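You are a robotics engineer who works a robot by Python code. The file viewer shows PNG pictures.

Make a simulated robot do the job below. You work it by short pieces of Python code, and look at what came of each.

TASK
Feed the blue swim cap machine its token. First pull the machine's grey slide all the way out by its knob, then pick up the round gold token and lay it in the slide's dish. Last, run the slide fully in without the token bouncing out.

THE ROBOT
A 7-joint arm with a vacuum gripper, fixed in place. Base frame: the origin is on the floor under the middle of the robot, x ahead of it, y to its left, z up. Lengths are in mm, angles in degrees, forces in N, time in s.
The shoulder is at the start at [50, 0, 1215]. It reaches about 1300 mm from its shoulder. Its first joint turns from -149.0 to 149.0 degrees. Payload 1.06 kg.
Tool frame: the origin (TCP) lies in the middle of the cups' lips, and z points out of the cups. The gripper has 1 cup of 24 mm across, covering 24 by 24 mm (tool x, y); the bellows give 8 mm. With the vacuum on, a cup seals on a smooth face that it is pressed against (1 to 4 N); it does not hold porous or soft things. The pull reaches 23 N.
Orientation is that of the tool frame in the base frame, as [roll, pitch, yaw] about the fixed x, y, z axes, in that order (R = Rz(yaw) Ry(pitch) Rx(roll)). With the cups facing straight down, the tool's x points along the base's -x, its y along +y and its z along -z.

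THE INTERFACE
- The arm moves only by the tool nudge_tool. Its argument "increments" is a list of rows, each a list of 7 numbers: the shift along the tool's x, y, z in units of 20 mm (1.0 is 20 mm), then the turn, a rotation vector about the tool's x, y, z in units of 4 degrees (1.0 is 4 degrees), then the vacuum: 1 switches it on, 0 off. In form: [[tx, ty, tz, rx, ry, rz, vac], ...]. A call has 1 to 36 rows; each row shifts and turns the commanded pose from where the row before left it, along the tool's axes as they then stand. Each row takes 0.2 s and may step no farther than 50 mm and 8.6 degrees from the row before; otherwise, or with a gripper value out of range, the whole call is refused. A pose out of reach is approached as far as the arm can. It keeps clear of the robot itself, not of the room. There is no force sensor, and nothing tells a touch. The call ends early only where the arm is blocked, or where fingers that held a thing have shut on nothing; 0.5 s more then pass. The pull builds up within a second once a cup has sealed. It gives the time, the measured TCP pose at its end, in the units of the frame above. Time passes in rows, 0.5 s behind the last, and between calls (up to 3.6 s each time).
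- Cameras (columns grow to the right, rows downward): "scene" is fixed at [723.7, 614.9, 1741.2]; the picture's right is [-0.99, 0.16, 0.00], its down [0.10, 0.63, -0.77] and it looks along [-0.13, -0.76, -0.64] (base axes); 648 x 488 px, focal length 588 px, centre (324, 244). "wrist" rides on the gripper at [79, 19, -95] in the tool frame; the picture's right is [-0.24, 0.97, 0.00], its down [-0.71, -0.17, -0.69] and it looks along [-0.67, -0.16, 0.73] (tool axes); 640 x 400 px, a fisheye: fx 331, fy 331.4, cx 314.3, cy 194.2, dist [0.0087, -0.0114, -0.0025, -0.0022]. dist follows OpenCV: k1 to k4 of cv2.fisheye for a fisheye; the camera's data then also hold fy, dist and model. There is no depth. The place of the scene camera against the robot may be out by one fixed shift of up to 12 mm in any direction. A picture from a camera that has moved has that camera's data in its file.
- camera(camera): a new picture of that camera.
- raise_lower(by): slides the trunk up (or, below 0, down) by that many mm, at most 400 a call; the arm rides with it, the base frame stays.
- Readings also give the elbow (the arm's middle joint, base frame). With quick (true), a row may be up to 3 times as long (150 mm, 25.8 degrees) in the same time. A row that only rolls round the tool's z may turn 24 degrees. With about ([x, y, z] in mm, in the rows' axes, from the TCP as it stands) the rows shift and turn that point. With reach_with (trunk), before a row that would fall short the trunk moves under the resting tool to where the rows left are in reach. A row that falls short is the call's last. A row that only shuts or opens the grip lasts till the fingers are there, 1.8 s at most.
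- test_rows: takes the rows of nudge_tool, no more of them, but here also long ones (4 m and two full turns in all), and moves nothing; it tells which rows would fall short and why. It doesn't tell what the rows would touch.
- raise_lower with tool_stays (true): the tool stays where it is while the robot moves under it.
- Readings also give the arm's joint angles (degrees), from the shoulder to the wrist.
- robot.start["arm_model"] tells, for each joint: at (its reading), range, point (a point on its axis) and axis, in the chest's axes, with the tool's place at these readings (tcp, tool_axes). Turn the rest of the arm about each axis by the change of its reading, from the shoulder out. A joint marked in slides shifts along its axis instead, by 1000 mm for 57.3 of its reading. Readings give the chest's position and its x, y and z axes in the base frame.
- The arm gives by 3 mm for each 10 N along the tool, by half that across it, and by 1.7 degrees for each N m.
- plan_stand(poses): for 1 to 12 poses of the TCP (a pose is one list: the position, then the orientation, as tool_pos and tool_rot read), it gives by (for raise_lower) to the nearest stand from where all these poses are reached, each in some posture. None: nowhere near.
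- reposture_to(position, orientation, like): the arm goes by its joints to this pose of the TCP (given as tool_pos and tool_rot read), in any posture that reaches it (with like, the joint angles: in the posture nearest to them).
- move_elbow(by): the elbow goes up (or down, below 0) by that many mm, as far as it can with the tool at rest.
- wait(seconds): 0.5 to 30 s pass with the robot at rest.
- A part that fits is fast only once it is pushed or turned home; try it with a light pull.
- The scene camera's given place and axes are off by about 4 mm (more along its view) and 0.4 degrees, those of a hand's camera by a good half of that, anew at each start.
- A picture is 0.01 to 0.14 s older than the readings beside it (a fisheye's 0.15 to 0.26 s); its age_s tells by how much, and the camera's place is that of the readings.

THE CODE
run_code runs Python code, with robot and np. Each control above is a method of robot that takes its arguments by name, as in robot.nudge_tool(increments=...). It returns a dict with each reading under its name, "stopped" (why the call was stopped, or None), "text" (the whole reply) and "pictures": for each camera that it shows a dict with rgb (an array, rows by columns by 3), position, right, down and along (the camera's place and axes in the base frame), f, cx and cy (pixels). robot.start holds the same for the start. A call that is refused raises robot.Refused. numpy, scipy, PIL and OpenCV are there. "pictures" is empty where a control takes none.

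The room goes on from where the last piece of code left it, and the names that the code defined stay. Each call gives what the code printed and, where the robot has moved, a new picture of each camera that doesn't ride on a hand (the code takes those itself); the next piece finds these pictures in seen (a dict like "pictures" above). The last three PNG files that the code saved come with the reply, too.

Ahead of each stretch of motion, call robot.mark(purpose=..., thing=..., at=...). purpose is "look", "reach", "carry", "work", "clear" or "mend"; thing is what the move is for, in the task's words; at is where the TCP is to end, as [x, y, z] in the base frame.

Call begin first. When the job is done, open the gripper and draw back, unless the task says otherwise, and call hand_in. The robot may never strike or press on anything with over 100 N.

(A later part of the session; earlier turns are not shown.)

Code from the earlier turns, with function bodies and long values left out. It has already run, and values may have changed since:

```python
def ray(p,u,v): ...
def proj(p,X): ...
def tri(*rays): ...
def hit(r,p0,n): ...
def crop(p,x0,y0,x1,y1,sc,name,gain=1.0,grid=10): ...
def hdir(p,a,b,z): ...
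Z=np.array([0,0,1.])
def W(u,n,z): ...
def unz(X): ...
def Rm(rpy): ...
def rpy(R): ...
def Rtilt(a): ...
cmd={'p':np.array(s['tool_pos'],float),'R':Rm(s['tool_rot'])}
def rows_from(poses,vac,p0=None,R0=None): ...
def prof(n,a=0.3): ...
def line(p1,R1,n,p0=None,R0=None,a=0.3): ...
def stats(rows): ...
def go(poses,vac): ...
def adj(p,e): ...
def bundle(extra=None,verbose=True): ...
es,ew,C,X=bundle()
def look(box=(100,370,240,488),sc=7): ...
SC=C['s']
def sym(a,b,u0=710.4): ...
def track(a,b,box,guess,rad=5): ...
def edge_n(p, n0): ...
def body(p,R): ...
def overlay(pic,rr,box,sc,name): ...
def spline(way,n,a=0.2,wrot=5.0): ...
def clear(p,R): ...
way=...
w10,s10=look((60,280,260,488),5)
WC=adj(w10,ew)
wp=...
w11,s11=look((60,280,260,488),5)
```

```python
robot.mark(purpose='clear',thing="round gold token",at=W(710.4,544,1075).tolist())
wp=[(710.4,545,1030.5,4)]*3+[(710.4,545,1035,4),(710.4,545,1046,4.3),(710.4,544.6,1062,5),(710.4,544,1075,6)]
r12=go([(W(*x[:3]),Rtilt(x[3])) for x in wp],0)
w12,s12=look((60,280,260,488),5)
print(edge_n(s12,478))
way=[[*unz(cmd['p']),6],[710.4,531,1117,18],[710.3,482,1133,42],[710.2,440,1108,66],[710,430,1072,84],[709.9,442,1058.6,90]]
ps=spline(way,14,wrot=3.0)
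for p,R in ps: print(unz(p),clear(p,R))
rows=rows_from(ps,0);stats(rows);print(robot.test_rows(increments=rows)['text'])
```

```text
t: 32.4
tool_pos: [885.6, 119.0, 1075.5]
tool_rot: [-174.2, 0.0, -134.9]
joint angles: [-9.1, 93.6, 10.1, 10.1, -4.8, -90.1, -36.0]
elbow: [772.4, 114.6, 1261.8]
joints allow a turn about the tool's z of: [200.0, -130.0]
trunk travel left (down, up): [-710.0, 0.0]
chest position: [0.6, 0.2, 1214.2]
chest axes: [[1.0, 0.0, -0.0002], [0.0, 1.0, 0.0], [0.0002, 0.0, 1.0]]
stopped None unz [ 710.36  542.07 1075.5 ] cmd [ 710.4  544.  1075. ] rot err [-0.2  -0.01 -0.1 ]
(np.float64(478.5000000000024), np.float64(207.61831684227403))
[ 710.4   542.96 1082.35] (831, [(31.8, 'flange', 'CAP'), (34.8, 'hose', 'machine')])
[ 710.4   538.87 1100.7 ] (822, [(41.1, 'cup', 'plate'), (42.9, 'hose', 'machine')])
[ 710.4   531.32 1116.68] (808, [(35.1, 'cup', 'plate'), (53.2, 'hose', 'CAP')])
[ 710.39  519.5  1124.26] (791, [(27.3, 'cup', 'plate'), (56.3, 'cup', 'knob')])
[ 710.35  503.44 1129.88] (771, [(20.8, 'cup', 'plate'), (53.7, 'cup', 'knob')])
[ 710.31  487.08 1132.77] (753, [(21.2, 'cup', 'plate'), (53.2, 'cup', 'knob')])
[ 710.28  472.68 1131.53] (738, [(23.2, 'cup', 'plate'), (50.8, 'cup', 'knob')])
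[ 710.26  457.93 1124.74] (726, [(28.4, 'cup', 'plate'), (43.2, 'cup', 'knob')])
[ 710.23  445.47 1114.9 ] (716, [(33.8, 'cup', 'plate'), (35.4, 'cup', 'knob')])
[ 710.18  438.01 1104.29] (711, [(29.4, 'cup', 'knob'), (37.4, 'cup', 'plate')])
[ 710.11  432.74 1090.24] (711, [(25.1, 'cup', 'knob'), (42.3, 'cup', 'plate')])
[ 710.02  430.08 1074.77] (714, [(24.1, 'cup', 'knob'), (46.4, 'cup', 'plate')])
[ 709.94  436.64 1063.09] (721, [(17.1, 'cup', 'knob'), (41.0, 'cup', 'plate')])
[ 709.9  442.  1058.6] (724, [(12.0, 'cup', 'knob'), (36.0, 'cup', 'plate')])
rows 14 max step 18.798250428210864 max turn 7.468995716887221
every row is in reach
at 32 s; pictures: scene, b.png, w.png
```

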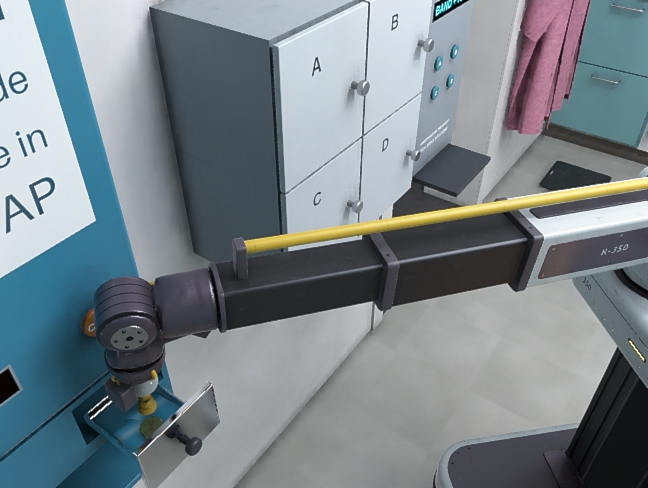

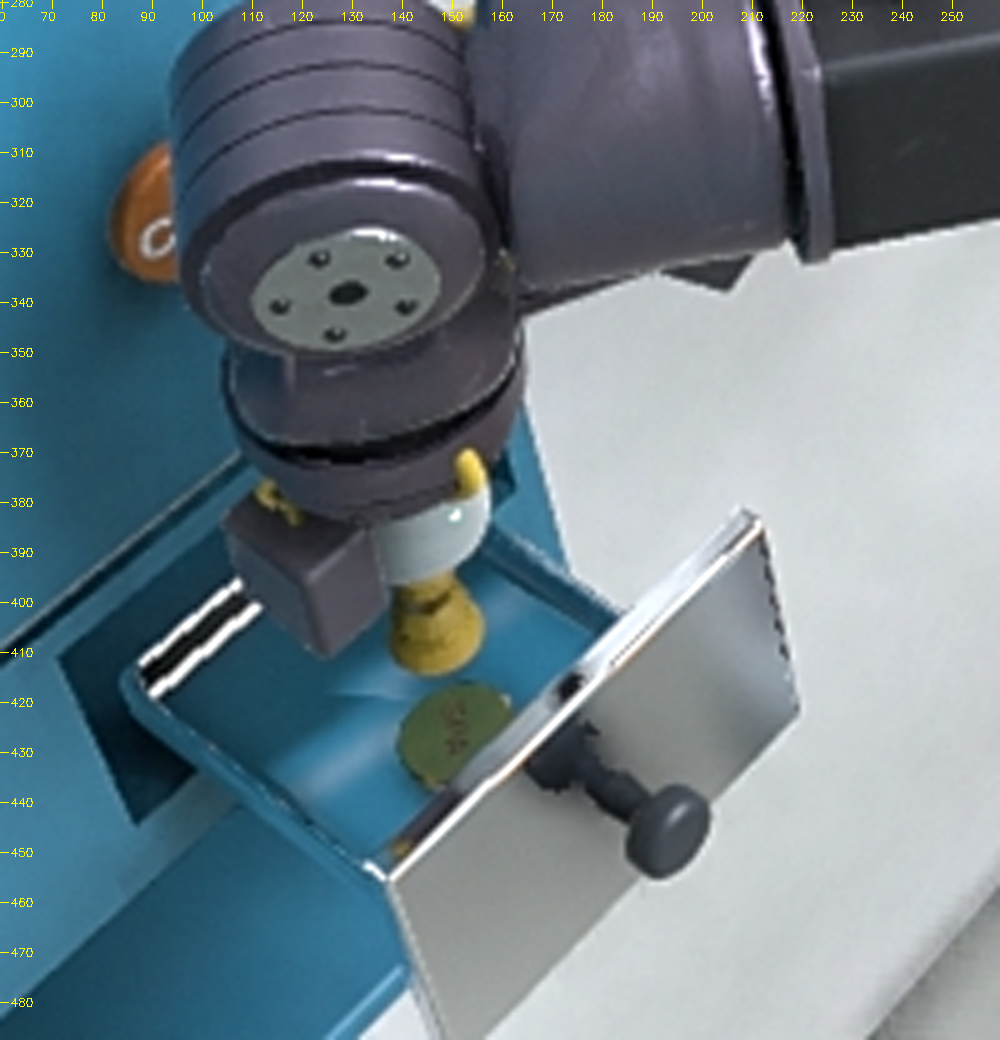

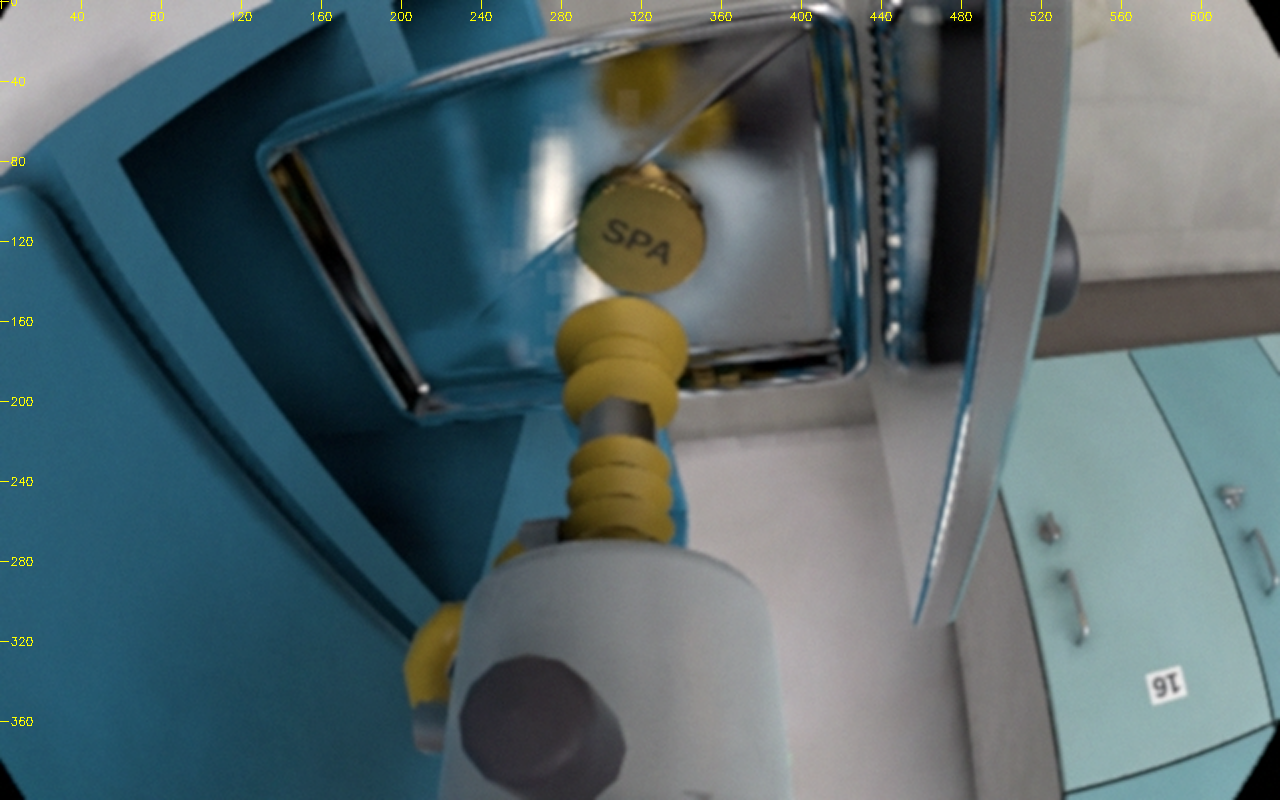

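```python
robot.mark(purpose='reach',thing="grey slide's knob",at=W(710.4,454,1059.5).tolist())
r13=go(ps,0)
w13,s13=look((60,320,260,488),5)
print(edge_n(s13,478))
```

```text
t: 35.6
tool_pos: [815.0, 190.5, 1059.6]
tool_rot: [-89.9, 0.2, -134.8]
joint angles: [-27.6, 77.6, 7.0, 7.0, -94.0, -72.8, 13.2]
elbow: [591.1, 280.8, 1079.2]
joints allow a turn about the tool's z of: [160.0, -180.0]
trunk travel left (down, up): [-710.0, 0.0]
chest position: [0.5, 0.3, 1214.2]
chest axes: [[1.0, 0.0, -0.0001], [0.0, 1.0, -0.0001], [0.0001, 0.0001, 1.0]]
stopped None unz [ 711.    441.59 1059.6 ] cmd [ 709.9  442.  1058.6] rot err [ 0.1 -0.2  0.2]
(np.float64(478.70000000000243), np.float64(198.71271716603056))
at 36 s; pictures: scene, b.png, w.png
```

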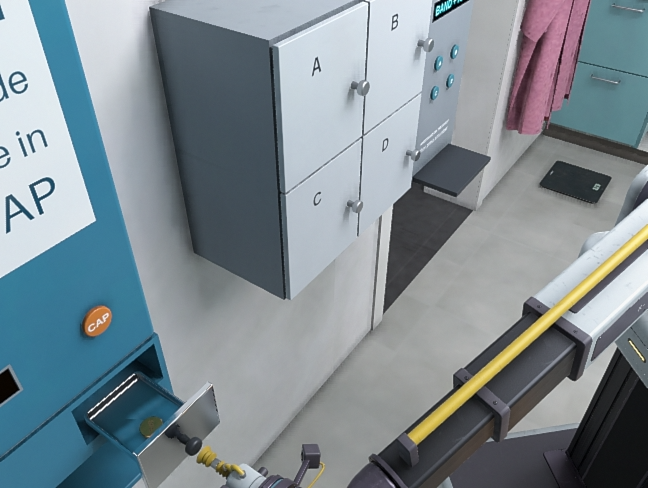

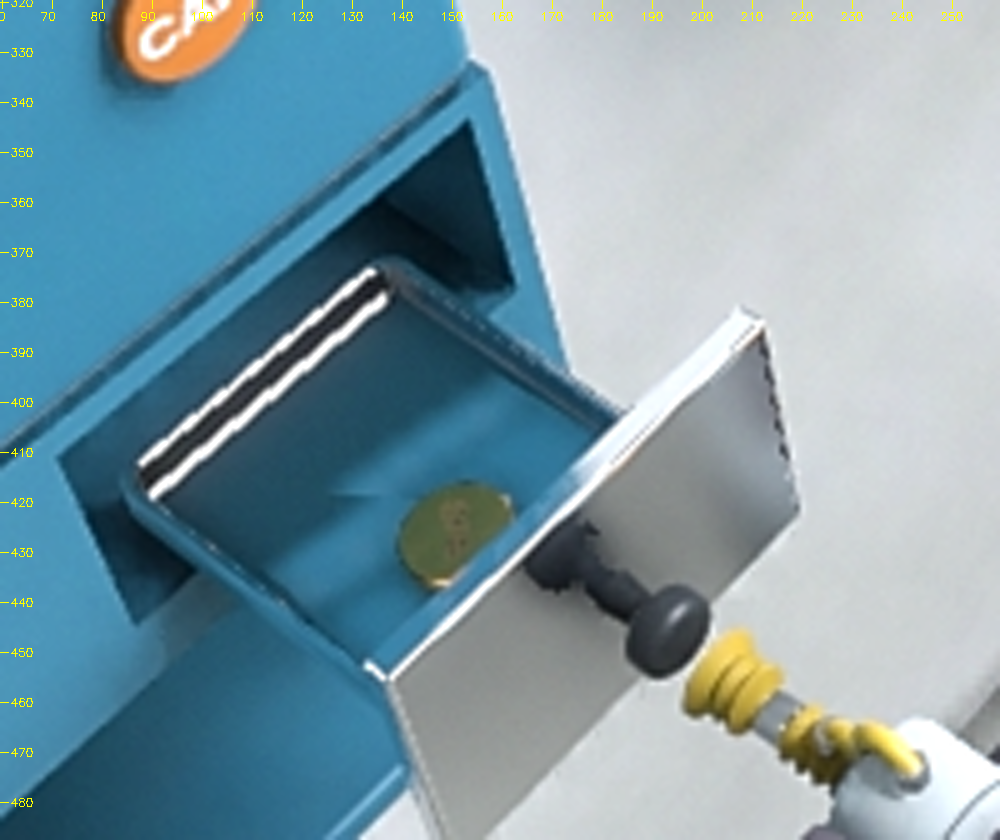

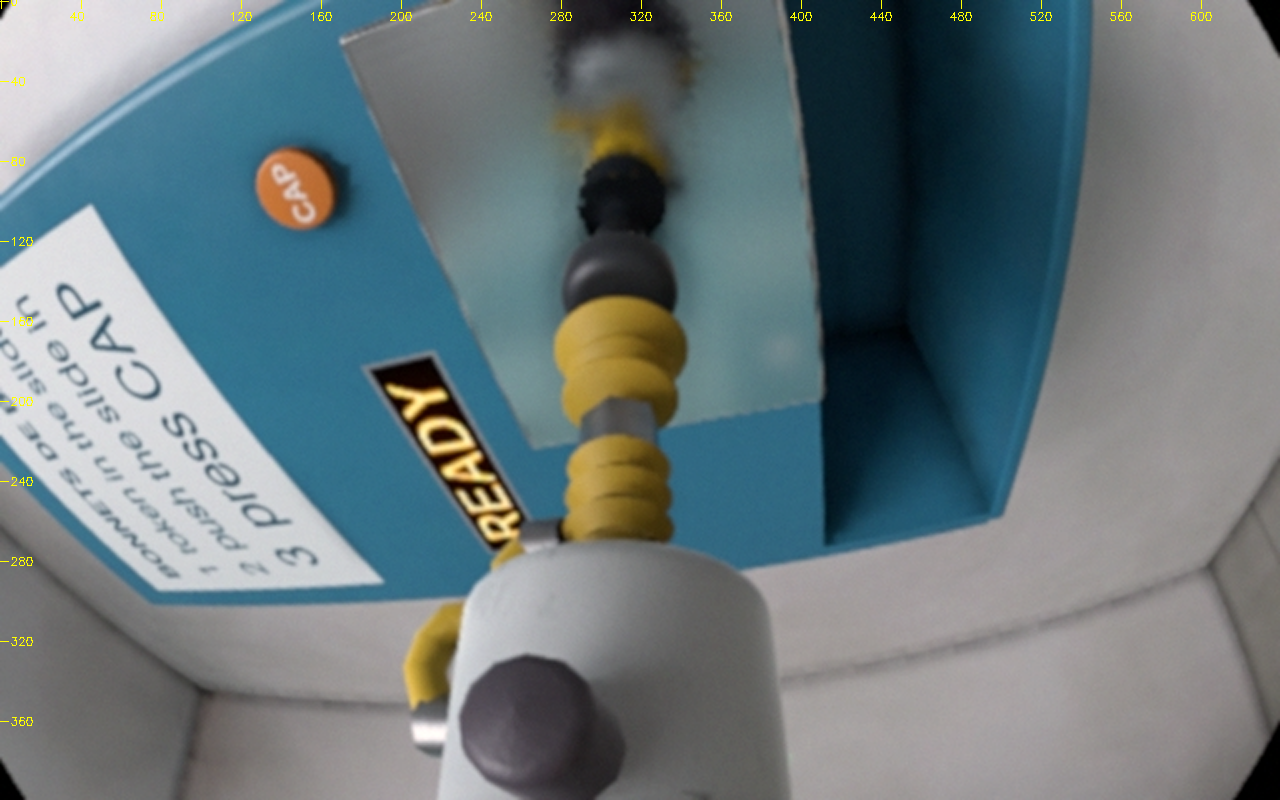

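```python
robot.mark(purpose='work',thing="grey slide",at=W(710.4,564,1059.5).tolist())
ns=[445,449,453,457,463,471,480,490,500,510,520,528,534,537]
r14=go([(W(709.8,n,1058.7),Rtilt(90)) for n in ns],0)
s14=robot.camera(camera='scene')['pictures']['scene'];crop(s14,60,320,220,470,6,'a.png',1.5)
print(edge_n(s14,560))
if not r14['stopped']:
    r15=go([(W(709.8,n,1058.7),Rtilt(90)) for n in (540,546,552,557,561,564,566.5,568.5)],0)
    w15,s15=look((60,320,260,488),5)
    print(edge_n(s15,588))
```

```text
t: 38.8
tool_pos: [880.8, 123.1, 1060.1]
tool_rot: [-90.0, 0.1, -134.8]
joint angles: [-20.5, 78.2, 7.9, 7.9, -95.4, -65.8, 13.1]
elbow: [651.1, 228.3, 1079.3]
joints allow a turn about the tool's z of: [160.0, -180.0]
trunk travel left (down, up): [-710.0, 0.0]
chest position: [0.4, 0.4, 1214.2]
chest axes: [[1.0, 0.0, 0.0], [0.0, 1.0, -0.0001], [0.0, 0.0001, 1.0]]
stopped None unz [ 709.86  535.77 1060.1 ] cmd [ 709.8  537.  1058.7] rot err [-0.  -0.2  0.1]
(np.float64(560.3000000000023), np.float64(187.5335642994251))
t: 40.7
tool_pos: [901.9, 100.8, 1060.7]
tool_rot: [-90.0, 0.1, -134.8]
joint angles: [-18.3, 78.4, 8.3, 8.3, -95.8, -63.8, 13.1]
elbow: [674.5, 204.6, 1079.0]
joints allow a turn about the tool's z of: [160.0, -180.0]
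trunk travel left (down, up): [-710.0, 0.0]
chest position: [0.2, 0.4, 1214.2]
chest axes: [[1.0, 0.0001, 0.0002], [-0.0001, 1.0, -0.0002], [-0.0002, 0.0002, 1.0]]
stopped None unz [ 709.02  566.46 1060.7 ] cmd [ 709.8  568.5 1058.7] rot err [-0.  -0.2  0.1]
(np.float64(588.8000000000025), np.float64(188.51309929352487))
at 41 s; pictures: scene, a.png, b.png, w.png
```

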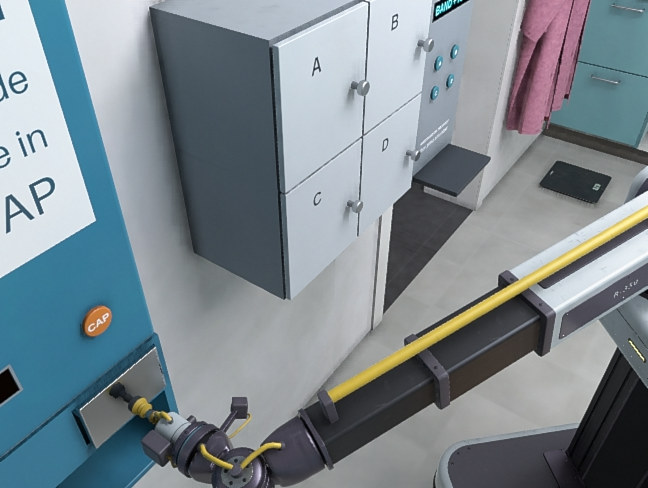

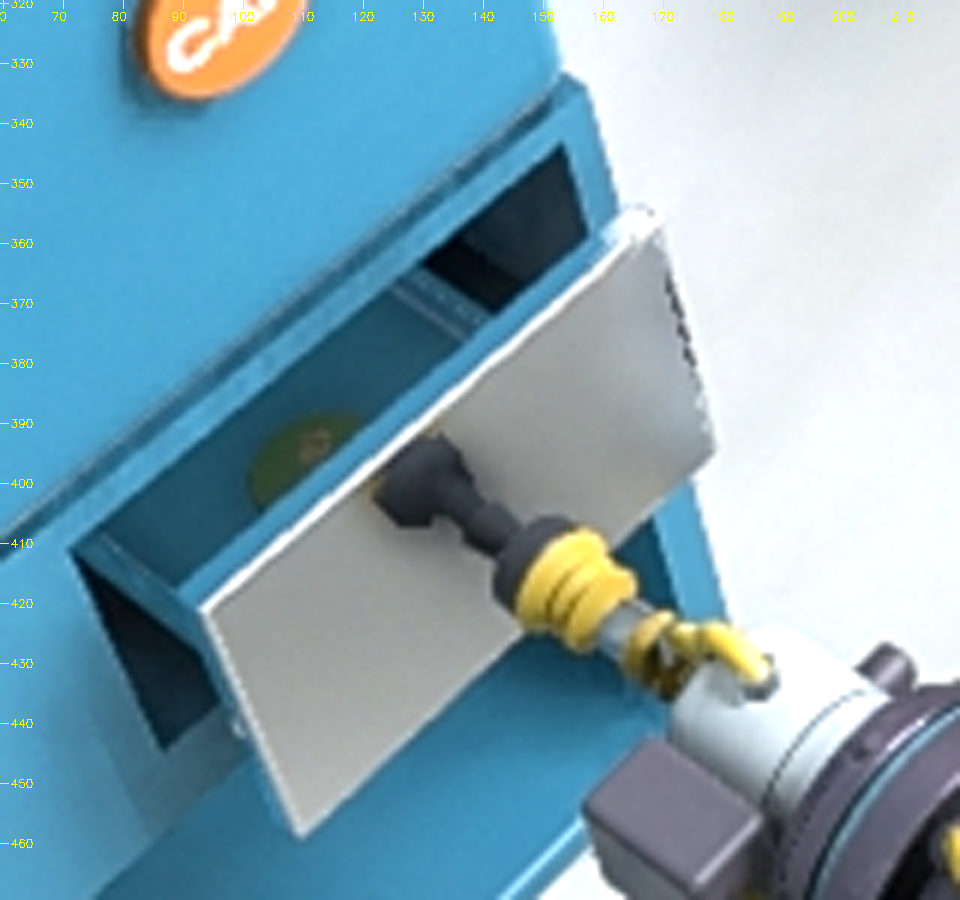

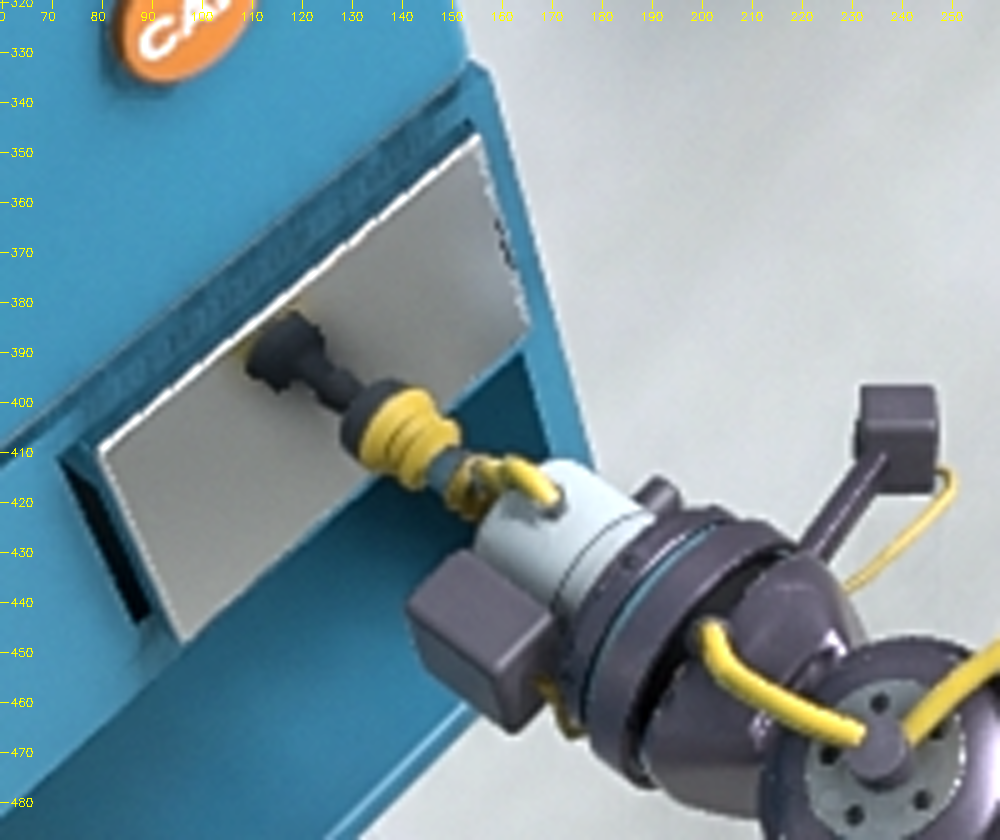

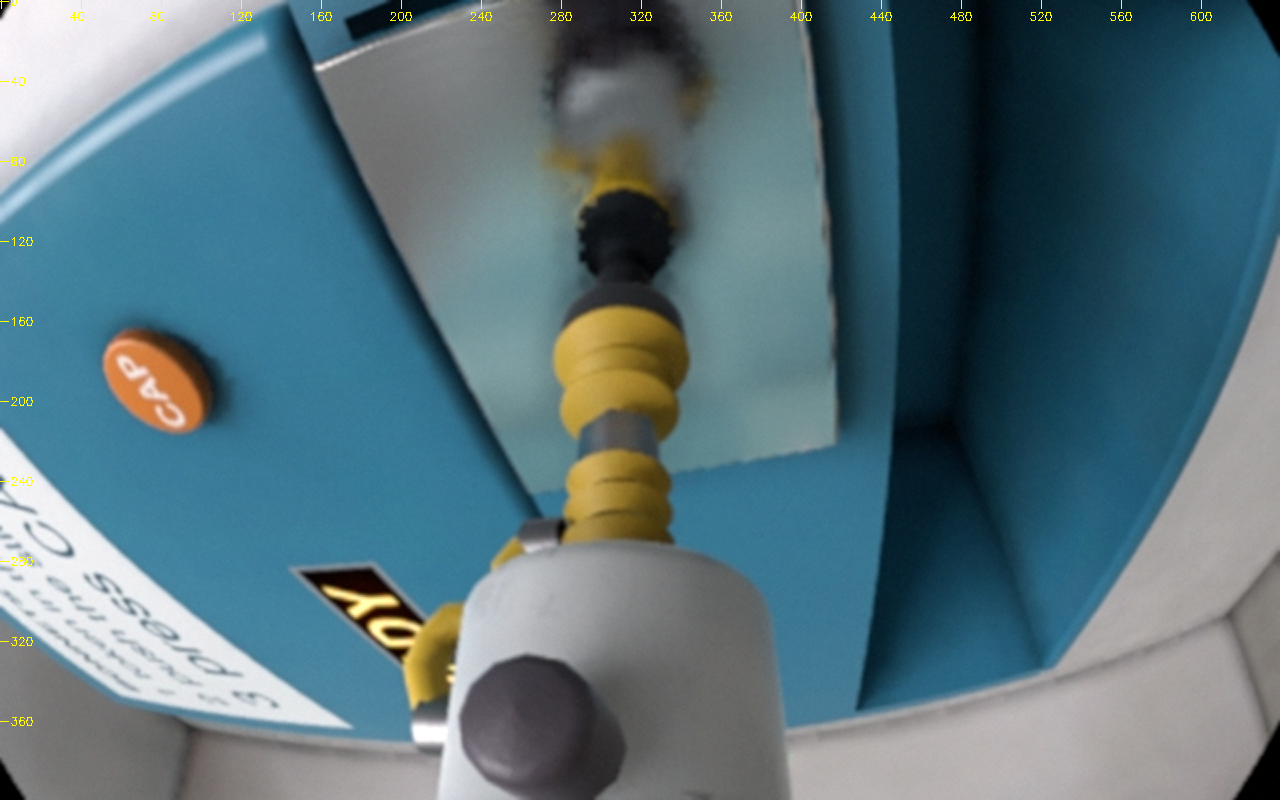

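```python
robot.mark(purpose='clear',thing="grey slide",at=W(709.8,455,1058.7).tolist())
r16=go(line(W(709.8,455,1058.7),Rtilt(90),7,a=0.4),0)
w16,s16=look((60,320,260,488),5)
print(edge_n(s16,588))
```

```text
t: 42.5
tool_pos: [821.8, 180.5, 1057.8]
tool_rot: [-90.0, 0.1, -134.8]
joint angles: [-26.5, 77.6, 7.1, 7.1, -94.1, -71.8, 13.2]
elbow: [596.2, 273.6, 1080.3]
joints allow a turn about the tool's z of: [160.0, -180.0]
trunk travel left (down, up): [-710.0, 0.0]
chest position: [0.4, 0.4, 1214.2]
chest axes: [[1.0, 0.0, 0.0], [0.0, 1.0, -0.0002], [0.0, 0.0002, 1.0]]
stopped None unz [ 708.73  453.47 1057.8 ] cmd [ 709.8  455.  1058.7] rot err [-0.  -0.2  0.1]
(np.float64(588.8000000000025), np.float64(188.36264737899933))
at 42 s; pictures: scene, b.png, w.png
```

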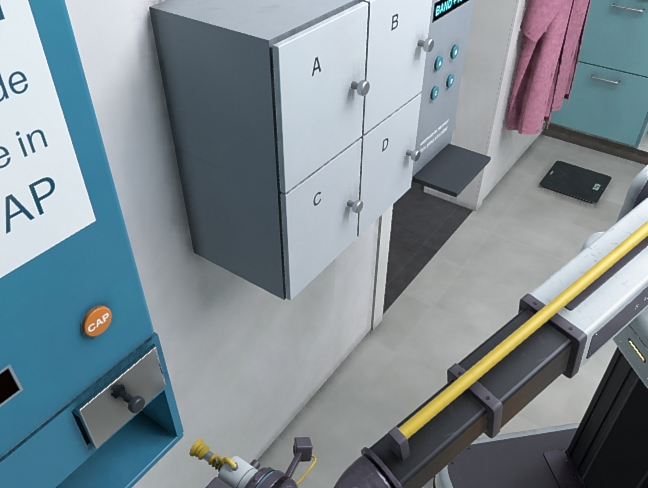

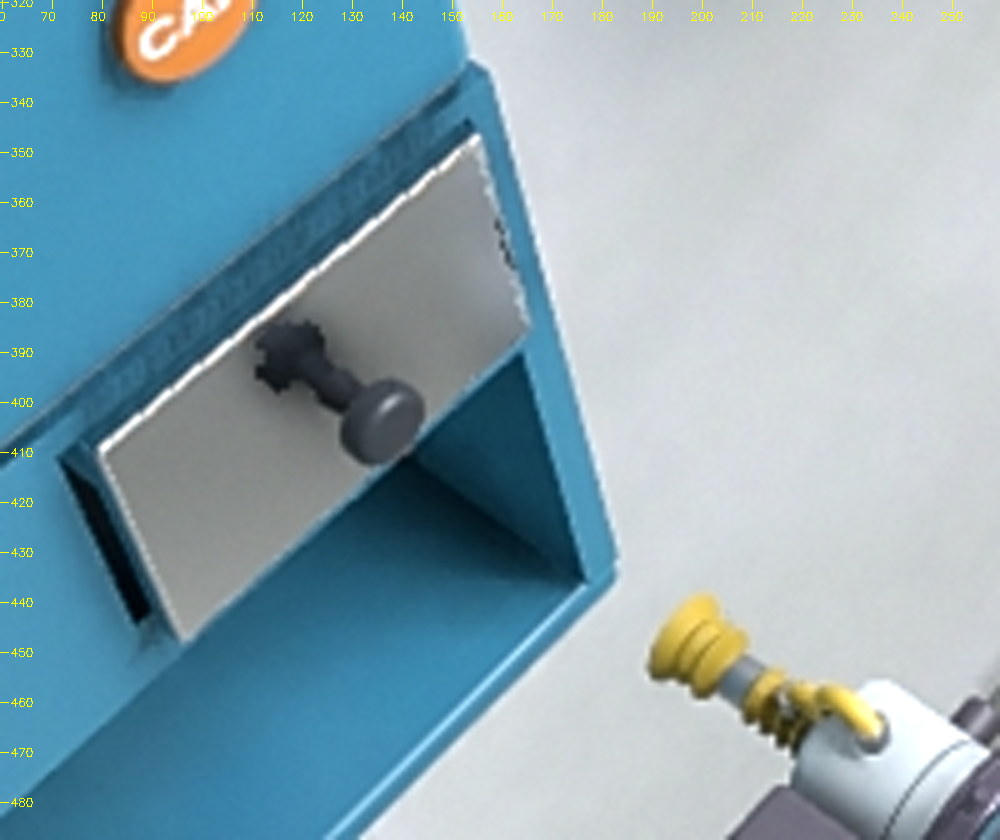

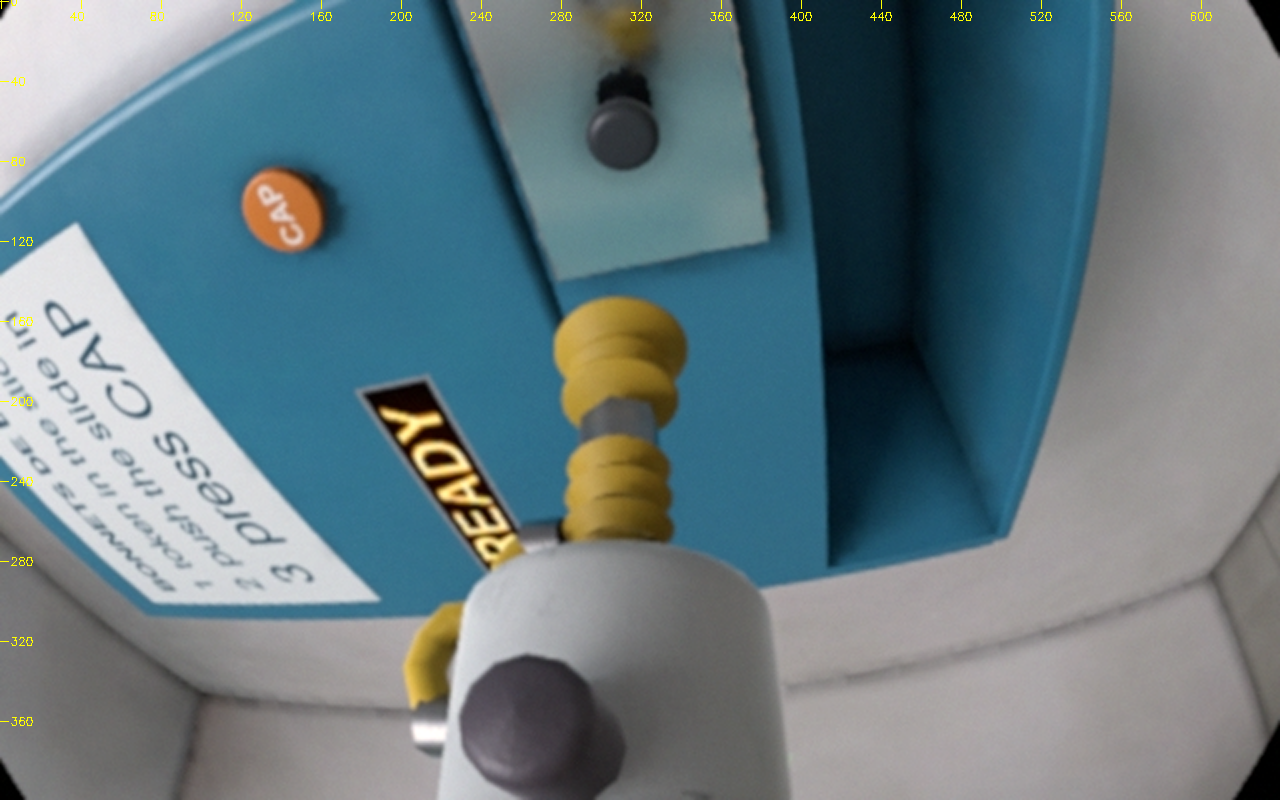

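Request:
hand_in()

```text
Handed in.
```

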